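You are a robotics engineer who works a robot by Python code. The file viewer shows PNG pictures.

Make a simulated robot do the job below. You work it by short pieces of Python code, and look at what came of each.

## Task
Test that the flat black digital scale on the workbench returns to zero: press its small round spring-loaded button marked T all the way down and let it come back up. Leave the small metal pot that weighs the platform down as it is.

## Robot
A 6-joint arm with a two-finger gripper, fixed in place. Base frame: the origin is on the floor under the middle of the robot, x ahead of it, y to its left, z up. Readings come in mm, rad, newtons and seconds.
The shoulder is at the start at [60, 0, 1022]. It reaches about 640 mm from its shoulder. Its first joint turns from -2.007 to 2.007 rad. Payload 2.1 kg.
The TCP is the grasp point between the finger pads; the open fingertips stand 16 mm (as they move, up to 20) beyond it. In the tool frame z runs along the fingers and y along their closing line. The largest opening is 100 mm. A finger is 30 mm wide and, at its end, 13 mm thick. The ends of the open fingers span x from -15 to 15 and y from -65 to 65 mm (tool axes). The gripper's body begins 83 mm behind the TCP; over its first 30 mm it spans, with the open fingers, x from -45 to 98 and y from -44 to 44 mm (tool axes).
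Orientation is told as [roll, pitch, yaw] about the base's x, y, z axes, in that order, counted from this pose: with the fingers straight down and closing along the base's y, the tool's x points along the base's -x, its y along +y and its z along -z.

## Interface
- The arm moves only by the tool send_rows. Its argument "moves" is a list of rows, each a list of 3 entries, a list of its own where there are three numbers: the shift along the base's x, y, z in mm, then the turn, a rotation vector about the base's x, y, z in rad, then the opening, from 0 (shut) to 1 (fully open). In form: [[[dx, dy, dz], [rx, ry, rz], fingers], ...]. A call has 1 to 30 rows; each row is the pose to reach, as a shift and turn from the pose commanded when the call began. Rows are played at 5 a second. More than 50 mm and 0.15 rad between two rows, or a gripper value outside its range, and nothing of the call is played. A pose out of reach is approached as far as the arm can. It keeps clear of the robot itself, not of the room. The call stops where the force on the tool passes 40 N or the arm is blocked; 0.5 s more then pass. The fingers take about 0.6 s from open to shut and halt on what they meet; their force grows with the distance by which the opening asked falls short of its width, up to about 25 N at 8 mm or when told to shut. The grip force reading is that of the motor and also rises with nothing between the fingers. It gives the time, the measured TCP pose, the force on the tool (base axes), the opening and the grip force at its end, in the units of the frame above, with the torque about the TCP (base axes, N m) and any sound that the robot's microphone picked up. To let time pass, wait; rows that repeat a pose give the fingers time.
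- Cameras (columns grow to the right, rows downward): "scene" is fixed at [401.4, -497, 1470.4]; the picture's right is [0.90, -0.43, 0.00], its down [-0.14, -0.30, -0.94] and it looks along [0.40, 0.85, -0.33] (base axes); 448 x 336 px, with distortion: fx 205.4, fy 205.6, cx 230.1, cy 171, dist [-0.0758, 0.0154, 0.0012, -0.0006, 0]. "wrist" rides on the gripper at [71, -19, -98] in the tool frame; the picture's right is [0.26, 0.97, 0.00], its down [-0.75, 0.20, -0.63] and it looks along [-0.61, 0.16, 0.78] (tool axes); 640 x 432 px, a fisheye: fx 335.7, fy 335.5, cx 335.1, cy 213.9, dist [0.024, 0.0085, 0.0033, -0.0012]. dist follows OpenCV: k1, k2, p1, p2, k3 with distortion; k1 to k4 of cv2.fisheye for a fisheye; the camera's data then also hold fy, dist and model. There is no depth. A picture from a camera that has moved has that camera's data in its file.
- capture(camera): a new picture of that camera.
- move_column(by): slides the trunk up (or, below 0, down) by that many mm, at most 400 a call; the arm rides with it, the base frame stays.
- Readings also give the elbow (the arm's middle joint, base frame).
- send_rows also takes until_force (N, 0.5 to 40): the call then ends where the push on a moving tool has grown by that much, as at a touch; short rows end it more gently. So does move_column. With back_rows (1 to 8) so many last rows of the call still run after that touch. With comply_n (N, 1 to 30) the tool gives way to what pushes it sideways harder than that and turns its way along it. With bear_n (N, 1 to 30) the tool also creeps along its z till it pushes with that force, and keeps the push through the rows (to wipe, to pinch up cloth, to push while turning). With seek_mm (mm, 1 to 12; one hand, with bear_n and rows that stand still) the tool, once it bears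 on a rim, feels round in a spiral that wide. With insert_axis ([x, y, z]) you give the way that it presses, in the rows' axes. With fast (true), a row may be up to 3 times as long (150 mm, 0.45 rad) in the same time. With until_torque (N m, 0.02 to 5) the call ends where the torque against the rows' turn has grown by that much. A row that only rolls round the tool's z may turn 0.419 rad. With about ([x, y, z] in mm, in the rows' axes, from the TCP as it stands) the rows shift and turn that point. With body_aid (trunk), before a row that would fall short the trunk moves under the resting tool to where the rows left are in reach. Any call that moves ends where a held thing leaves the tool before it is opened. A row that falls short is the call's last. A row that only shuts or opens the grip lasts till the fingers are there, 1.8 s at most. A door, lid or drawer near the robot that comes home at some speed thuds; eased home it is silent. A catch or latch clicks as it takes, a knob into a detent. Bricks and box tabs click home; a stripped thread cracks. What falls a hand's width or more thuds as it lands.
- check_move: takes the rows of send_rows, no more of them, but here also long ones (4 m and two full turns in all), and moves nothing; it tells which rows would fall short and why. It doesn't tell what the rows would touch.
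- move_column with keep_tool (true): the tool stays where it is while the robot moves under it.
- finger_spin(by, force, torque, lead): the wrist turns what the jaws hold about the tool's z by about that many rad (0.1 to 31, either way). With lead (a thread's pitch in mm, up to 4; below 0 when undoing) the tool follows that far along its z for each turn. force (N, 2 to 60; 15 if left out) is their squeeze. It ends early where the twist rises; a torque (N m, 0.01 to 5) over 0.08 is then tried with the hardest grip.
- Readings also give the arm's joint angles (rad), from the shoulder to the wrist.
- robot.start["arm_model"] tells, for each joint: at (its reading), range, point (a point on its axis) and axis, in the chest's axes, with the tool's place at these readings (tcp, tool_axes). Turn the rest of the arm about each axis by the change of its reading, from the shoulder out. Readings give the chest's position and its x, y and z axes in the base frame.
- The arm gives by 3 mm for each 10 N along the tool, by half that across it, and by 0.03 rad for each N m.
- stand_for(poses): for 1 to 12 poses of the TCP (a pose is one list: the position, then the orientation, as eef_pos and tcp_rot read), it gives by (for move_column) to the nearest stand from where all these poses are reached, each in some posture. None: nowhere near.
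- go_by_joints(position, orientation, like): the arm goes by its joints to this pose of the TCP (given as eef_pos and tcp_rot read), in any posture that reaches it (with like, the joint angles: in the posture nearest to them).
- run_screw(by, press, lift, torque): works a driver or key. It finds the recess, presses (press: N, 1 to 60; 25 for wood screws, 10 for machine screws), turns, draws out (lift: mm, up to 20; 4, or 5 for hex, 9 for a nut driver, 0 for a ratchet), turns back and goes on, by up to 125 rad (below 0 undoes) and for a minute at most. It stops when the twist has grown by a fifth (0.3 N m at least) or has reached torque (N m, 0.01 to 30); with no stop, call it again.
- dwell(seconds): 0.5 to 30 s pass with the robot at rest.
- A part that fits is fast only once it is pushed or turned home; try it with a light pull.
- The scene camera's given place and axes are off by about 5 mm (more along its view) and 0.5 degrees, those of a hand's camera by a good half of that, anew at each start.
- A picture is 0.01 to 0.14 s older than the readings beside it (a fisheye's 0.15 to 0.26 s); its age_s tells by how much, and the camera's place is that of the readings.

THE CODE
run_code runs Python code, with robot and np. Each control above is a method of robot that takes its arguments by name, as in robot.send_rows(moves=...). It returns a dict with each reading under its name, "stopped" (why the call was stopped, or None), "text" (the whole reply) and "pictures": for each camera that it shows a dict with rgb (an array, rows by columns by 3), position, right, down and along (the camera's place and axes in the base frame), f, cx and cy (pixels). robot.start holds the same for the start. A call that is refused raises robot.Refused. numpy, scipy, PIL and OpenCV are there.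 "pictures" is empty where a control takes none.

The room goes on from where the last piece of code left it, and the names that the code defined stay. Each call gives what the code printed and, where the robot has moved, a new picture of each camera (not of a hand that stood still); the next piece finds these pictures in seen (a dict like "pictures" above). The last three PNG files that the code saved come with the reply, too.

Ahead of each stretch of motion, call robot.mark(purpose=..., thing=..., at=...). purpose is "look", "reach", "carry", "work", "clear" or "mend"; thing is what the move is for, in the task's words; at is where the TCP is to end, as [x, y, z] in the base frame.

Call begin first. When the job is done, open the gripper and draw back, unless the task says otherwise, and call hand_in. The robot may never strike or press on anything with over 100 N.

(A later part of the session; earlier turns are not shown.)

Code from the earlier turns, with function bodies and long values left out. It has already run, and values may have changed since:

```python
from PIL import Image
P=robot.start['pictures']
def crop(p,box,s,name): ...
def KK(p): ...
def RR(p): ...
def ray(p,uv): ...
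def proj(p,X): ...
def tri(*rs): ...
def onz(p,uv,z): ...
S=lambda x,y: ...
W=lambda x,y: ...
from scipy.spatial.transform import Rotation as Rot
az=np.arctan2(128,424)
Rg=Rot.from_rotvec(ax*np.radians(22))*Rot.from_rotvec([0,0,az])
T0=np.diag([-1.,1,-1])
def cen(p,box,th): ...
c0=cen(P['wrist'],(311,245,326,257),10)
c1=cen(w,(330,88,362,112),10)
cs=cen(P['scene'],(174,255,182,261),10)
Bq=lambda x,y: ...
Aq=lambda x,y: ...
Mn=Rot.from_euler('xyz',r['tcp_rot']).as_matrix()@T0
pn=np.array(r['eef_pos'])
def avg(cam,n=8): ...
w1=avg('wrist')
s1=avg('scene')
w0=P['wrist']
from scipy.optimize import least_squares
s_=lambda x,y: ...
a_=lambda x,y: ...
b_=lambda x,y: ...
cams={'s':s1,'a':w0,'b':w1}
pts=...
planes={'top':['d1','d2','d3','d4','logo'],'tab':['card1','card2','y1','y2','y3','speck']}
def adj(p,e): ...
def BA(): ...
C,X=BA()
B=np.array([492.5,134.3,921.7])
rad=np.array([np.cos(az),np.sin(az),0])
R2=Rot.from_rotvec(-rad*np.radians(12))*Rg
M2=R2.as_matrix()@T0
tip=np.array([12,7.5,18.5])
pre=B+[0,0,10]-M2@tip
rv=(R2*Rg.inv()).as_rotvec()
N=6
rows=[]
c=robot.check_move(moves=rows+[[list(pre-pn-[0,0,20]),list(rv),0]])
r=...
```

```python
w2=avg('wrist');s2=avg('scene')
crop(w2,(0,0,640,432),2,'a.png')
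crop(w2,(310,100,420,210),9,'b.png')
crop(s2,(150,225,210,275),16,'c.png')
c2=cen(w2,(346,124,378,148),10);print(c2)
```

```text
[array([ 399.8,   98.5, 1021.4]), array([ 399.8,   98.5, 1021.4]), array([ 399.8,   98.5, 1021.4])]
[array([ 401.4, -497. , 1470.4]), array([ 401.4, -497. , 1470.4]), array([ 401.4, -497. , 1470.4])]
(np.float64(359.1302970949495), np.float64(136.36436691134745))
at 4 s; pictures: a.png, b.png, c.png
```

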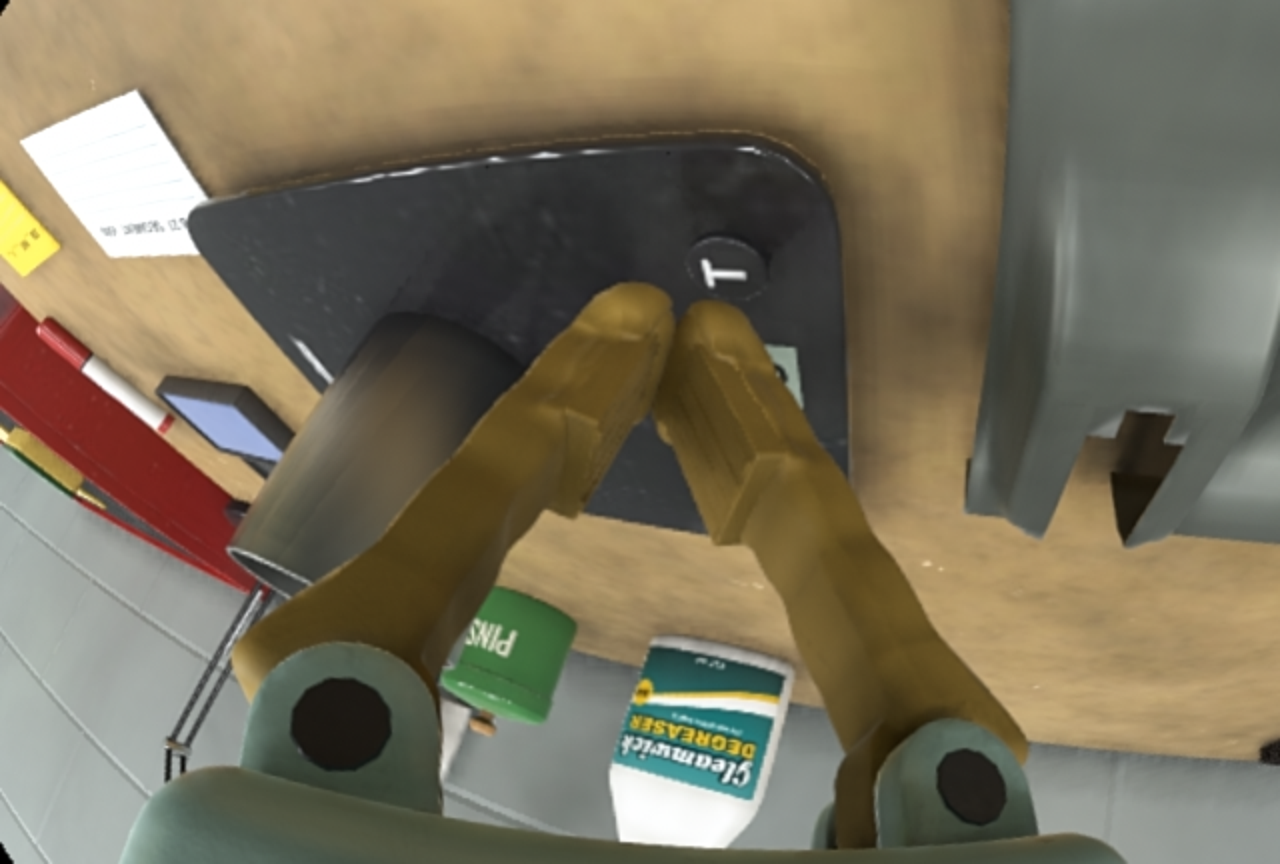

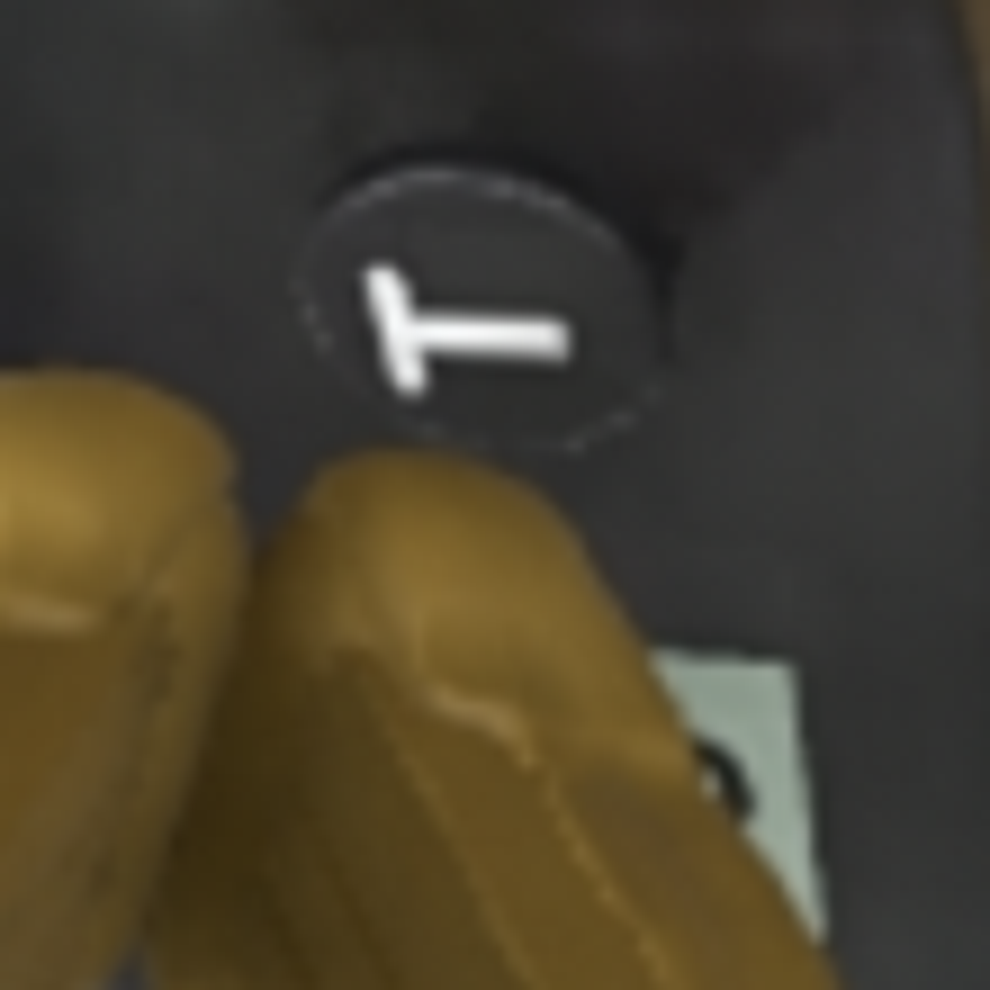

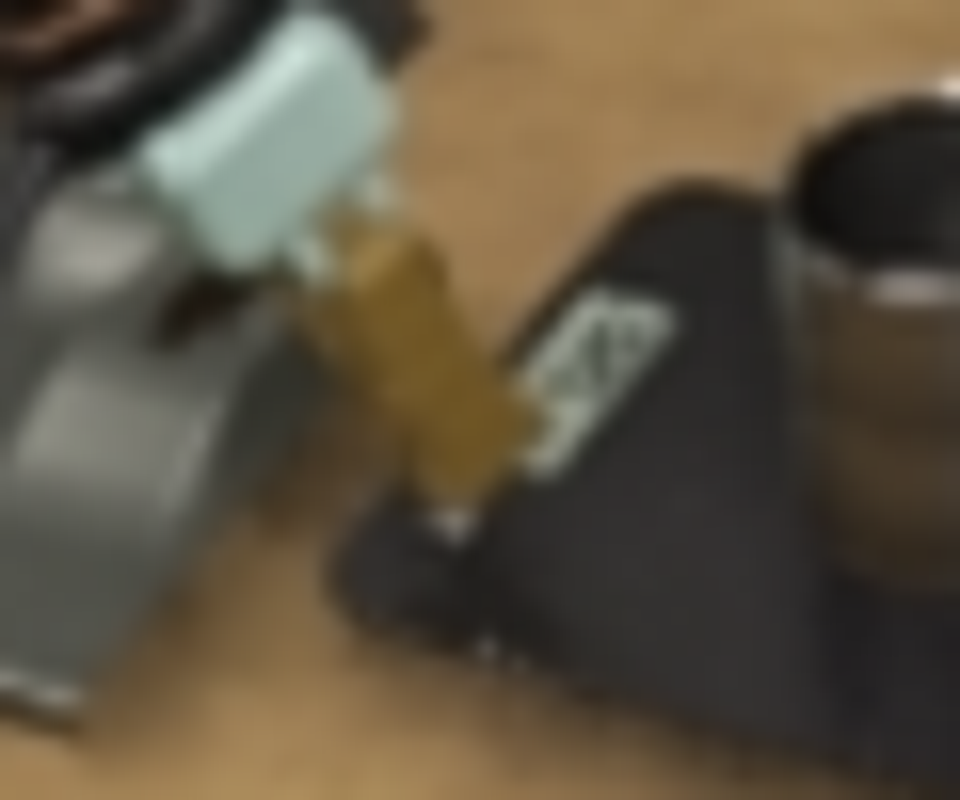

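```python
cams['c']=w2
C9=lambda x,y:(310+x/9-.5,100+y/9-.5)
for n,u in dict(T=c2,d2=C9(795,660),card1=b_(136,89),card2=b_(110,257),y3=b_(62,247),logo=b_(295,339),speck=b_(927,564),knob=b_(482,726),badge=b_(642,692),label=b_(753,800),blue2=b_(234,406),blue3=b_(163,393)).items(): pts[n]['c']=u
pts['card3']=dict(s=s_(706,881),c=b_(20,141));pts['y4']=dict(s=s_(1104,846),c=b_(23,277))
planes['tab']+=['card3','y4']
C,X=BA()
Bc=onz(C['c'],C9(478,312),X['T'][2]);print('button',Bc,onz(C['b'],Aq(432,412),X['T'][2]))
Mn=Rot.from_euler('xyz',r['tcp_rot']).as_matrix()@T0; pn=np.array(r['eef_pos'])
t=pn+Mn@tip
print('tip',t,(proj(C['c'],t)+.5-[310,100])*9,(proj(C['s'],t)+.5-[150,225])*16)
```

```text
36.41934163315072 [[ 1.4515  0.0032  1.0679  0.0014  0.0099  0.0003]
 [ 2.3643 -1.9751 -0.8106 -0.0009  0.0008  0.0033]
 [ 0.0963  0.0493  0.0253 -0.0004  0.0003 -0.0022]
 [ 0.4145 -0.1201 -1.5474  0.0024 -0.0005  0.0073]
 [-0.535   0.0099  0.6612 -0.0007  0.0003  0.0001]]
sd T [2.2019 2.3232 3.0341]
T [493.  133.3 919.5] {'s': [0.1, 0.0], 'a': [-0.1, -0.3], 'b': [0.1, 0.0], 'c': [-0.0, 0.1]}
d1 [518.8 143.5 915.5] {'s': [-0.1, -0.2], 'a': [-0.0, 0.2], 'b': [0.0, -0.1]}
d2 [501.6 160.7 915.5] {'s': [-0.1, -0.0], 'a': [0.1, 0.5], 'b': [0.2, 0.1], 'c': [-0.1, -0.2]}
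d3 [544.5 204.  915.5] {'s': [-0.1, 0.5], 'a': [-0.1, -0.6], 'b': [-0.0, 0.4]}
d4 [563.9 187.7 915.5] {'s': [0.4, 0.2], 'a': [0.1, -0.1]}
card1 [577.4 -51.7 898.2] {'s': [0.2, -0.1], 'a': [0.7, 0.6], 'b': [-1.8, -0.3], 'c': [0.4, 0.1]}
card2 [720.7 -97.8 898.2] {'s': [-0.2, 0.2], 'b': [-0.9, 0.1], 'c': [0.7, 0.0]}
y1 [ 702.4 -208.4  898.2] {'s': [-0.2, 0.2], 'a': [-0.0, 0.2]}
y2 [ 805.6 -287.7  898.2] {'s': [-0.0, 0.1], 'a': [0.0, 0.0]}
y3 [ 751.  -147.   898.2] {'s': [0.1, -0.2], 'b': [-0.1, -0.1], 'c': [0.1, 0.0]}
logo [642.9  34.4 915.5] {'s': [0.4, -1.3], 'a': [0.1, -0.0], 'b': [0.3, 0.1], 'c': [-0.3, -0.3]}
speck [575.4 293.8 898.2] {'a': [-0.1, -0.1], 'b': [0.4, 0.2], 'c': [-0.2, -0.1]}
knob [ 932.1  238.6 1004.3] {'s': [0.1, 0.3], 'b': [-0.4, -0.2], 'c': [0.3, 0.4]}
badge [818.1 304.3 946.1] {'s': [-0.0, 0.0], 'a': [-0.1, 0.1], 'b': [-0.1, 0.0], 'c': [0.2, 0.0]}
label [757.7 373.2 997.8] {'s': [-0.4, -0.6], 'a': [0.5, -0.2], 'b': [-0.2, -0.4], 'c': [-0.3, 0.2]}
stamp [849.1 140.6 959.8] {'s': [-0.0, 0.4], 'a': [0.0, 0.1]}
blue1 [830.1  34.4 911.2] {'s': [0.0, -0.3], 'a': [0.2, 0.1], 'b': [-0.1, -0.2]}
blue2 [784.2 -10.1 911.4] {'s': [-0.1, -0.1], 'a': [-0.4, 0.4], 'b': [0.6, -0.1], 'c': [-0.2, -0.1]}
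blue3 [856.9 -79.  910.2] {'s': [0.1, -0.2], 'b': [0.1, -0.3], 'c': [-0.1, 0.2]}
metal [404.6 124.5 905.8] {'s': [-0.0, 0.1], 'a': [0.0, 0.0]}
card3 [ 662.5 -148.7  898.2] {'s': [-0.0, -0.1], 'c': [-0.1, 0.0]}
y4 [ 853.3 -227.1  898.3] {'s': [0.0, 0.4], 'c': [0.2, -0.0]}
button [490.8263 133.5547 919.4738] [491.0618 133.6684 919.4738]
tip [492.4543 135.7969 930.8672] [435.4111 528.4204] [443.809  475.8878]
at 4 s; pictures: none, as the robot has not moved
```

```python
dz=[3,6,8,9.5]+list(np.arange(10.5,22,1.0))
rows=[[[-1.3*min(1,d/6),-2.0*min(1,d/6),-float(d)],[0,0,0],0] for d in dz]
robot.mark(purpose='work',thing='button marked T',at=list(pn+[-1.3,-2,-14]))
r2=robot.send_rows(moves=rows,until_force=8);print(r2['text'])
```

```text
time_s: 7.8
eef_pos: [495.6, 132.0, 938.9]
tcp_rot: [-0.223, -0.375, 0.379]
ft_force: [0.9, -0.1, 2.1]
moment: [-0.01, 0.03, -0.04]
finger_gap: 0.2
gripper_force: 23.5
joint angles: [-0.405, 0.759, 0.0, 1.065, -0.286, 0.967, 0.19]
elbow: [216.0, 67.1, 1159.5]
joints allow a turn about the tool's z of: [2.793, -3.142]
trunk travel left (down, up): [-657.0, 333.0]
chest position: [0.1, -0.8, 1021.9]
chest axes: [[1.0, 0.0, 0.0003], [0.0, 1.0, 0.0], [-0.0003, 0.0, 1.0]]
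heard: click
stopped in row 15: the force on the tool changed by as much as was asked; the commanded pose now lies on the row's line, as far along as the tool got
at 8 s; pictures: scene, wrist
```

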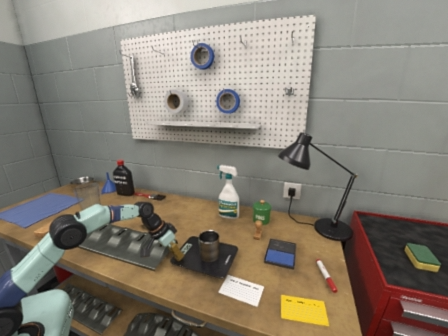

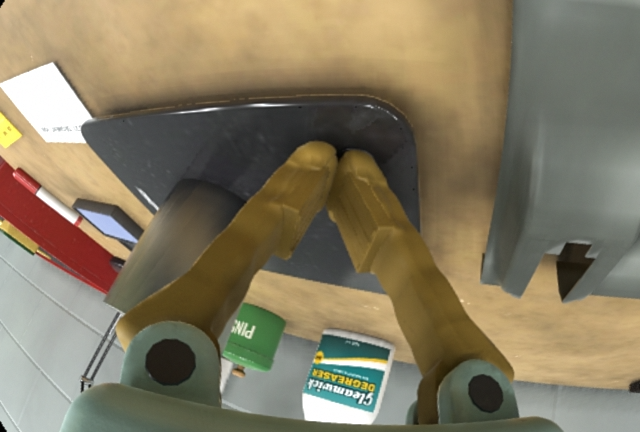

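```python
down=dict(seen)
path=[([0,0,4],0),([0,0,12],0),([-2,-1,26],0),([-10,-3,43],.25),([-23,-7,60],.55),([-37,-11,74],.85),([-47,-14,82],1),([-50,-15,85],1)]
rows=[[d,[0,0,0],g] for d,g in path]
c=robot.check_move(moves=rows);print(c['text'])
if 'every row' in c['text']:
    robot.mark(purpose='clear',thing='button marked T',at=list(np.array(r2['eef_pos'])+path[-1][0]))
    r3=robot.send_rows(moves=rows);print(r3['text'])
    w3=avg('wrist',4);s3=avg('scene',4)
    crop(down['wrist'],(310,110,420,200),8,'a.png')
    u=proj(w3,B).astype(int);crop(w3,(u[0]-70,u[1]-40,u[0]+70,u[1]+100),7,'b.png')
    Image.fromarray(np.hstack([P['scene']['rgb'][215:290,160:250],s3['rgb'][215:290,160:250]])).resize((1260,525),Image.BICUBIC).save('c.png')
```

```text
every row is in reach
time_s: 9.9
eef_pos: [444.4, 115.3, 1023.8]
tcp_rot: [-0.225, -0.373, 0.374]
ft_force: [0.9, -0.6, 0.0]
moment: [0.01, 0.01, -0.01]
finger_gap: 99.9
gripper_force: 0.0
joint angles: [-0.421, 0.433, 0.0, 1.208, -0.264, 1.15, 0.155]
elbow: [167.2, 51.4, 1206.5]
joints allow a turn about the tool's z of: [2.793, -3.142]
trunk travel left (down, up): [-657.0, 333.0]
chest position: [0.4, -0.6, 1022.0]
chest axes: [[1.0, 0.0, -0.0001], [0.0, 1.0, -0.0002], [0.0001, 0.0002, 1.0]]
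[array([ 348.1,   80.7, 1089.5]), array([ 348.1,   80.7, 1089.5]), array([ 348.1,   80.7, 1089.5])]
[array([ 401.4, -497. , 1470.4]), array([ 401.4, -497. , 1470.4]), array([ 401.4, -497. , 1470.4])]
at 10 s; pictures: scene, wrist, a.png, b.png, c.png
```

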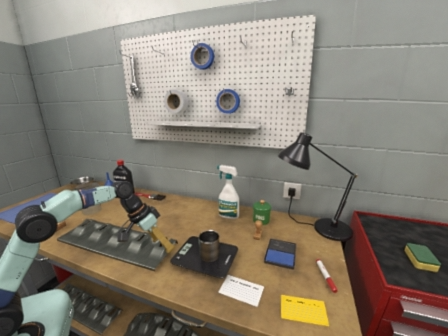

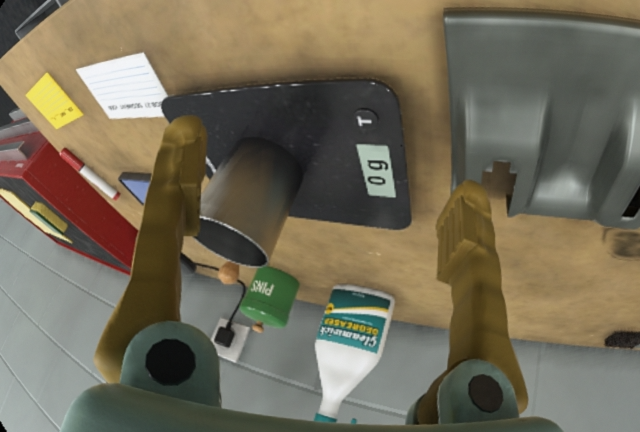

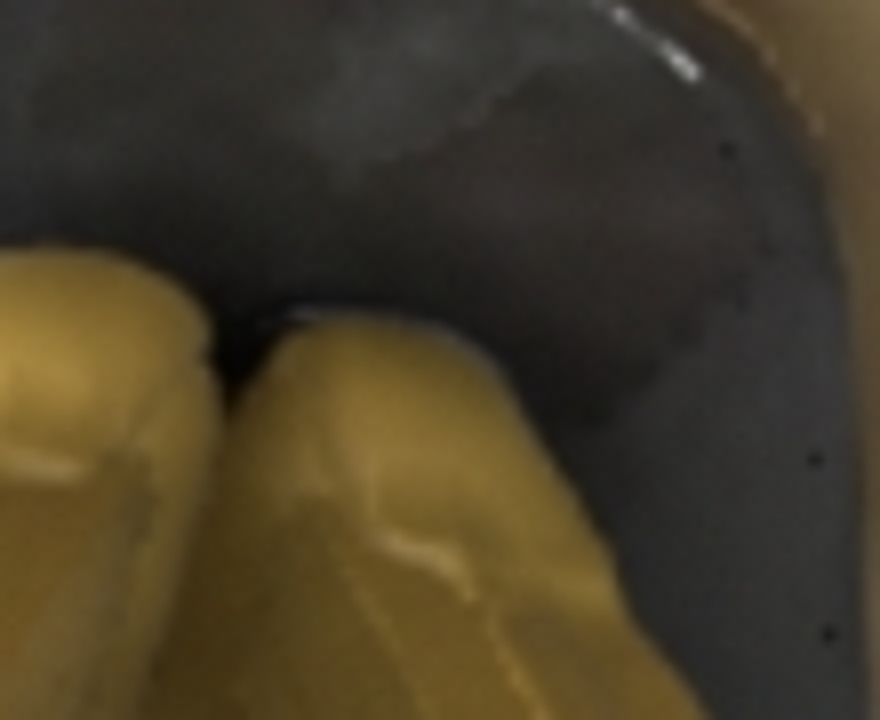

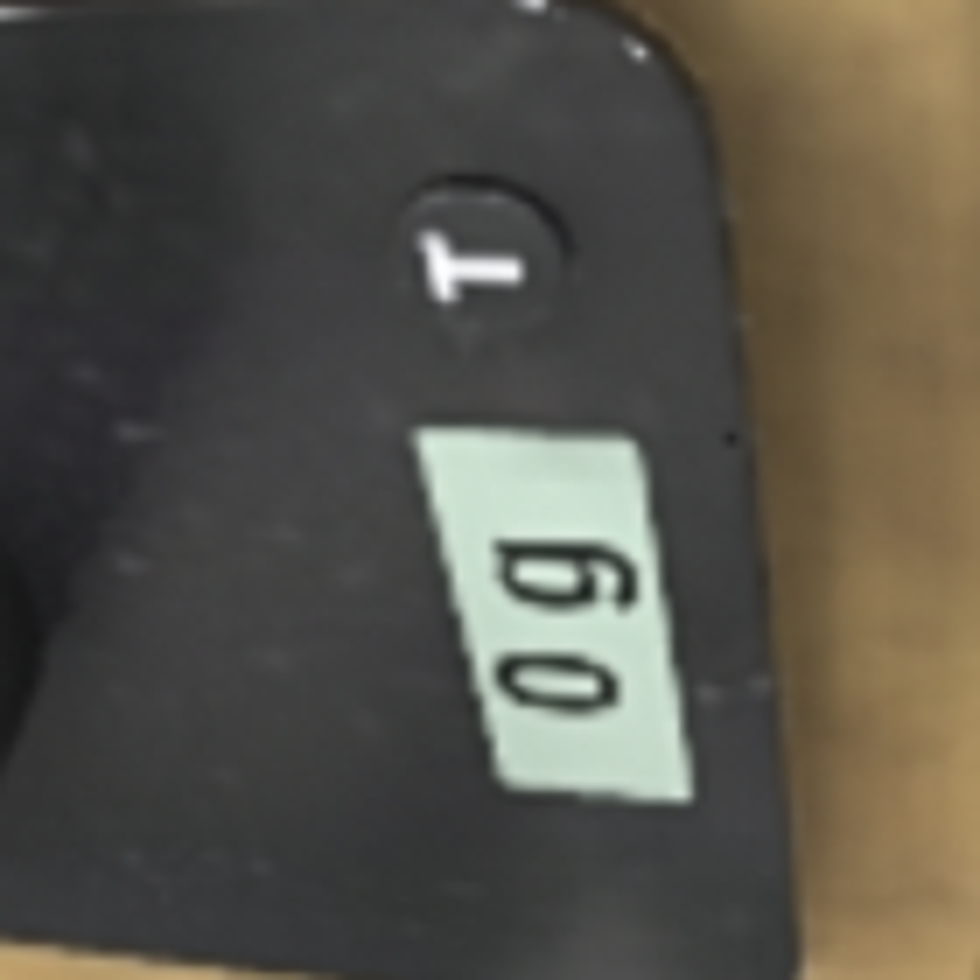

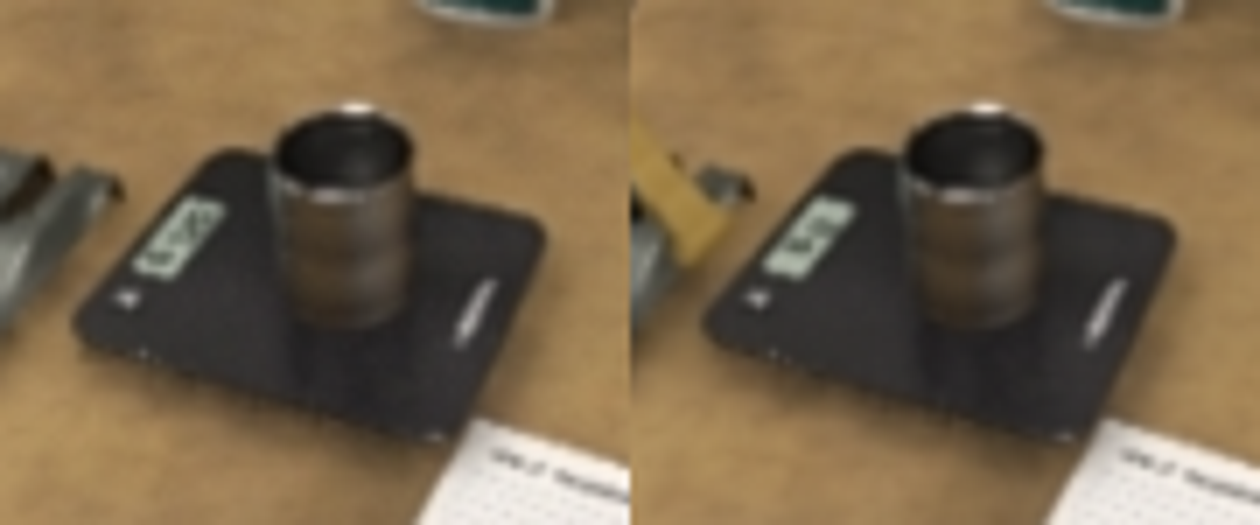

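Request:
hand_in()

```text
Handed in.
```

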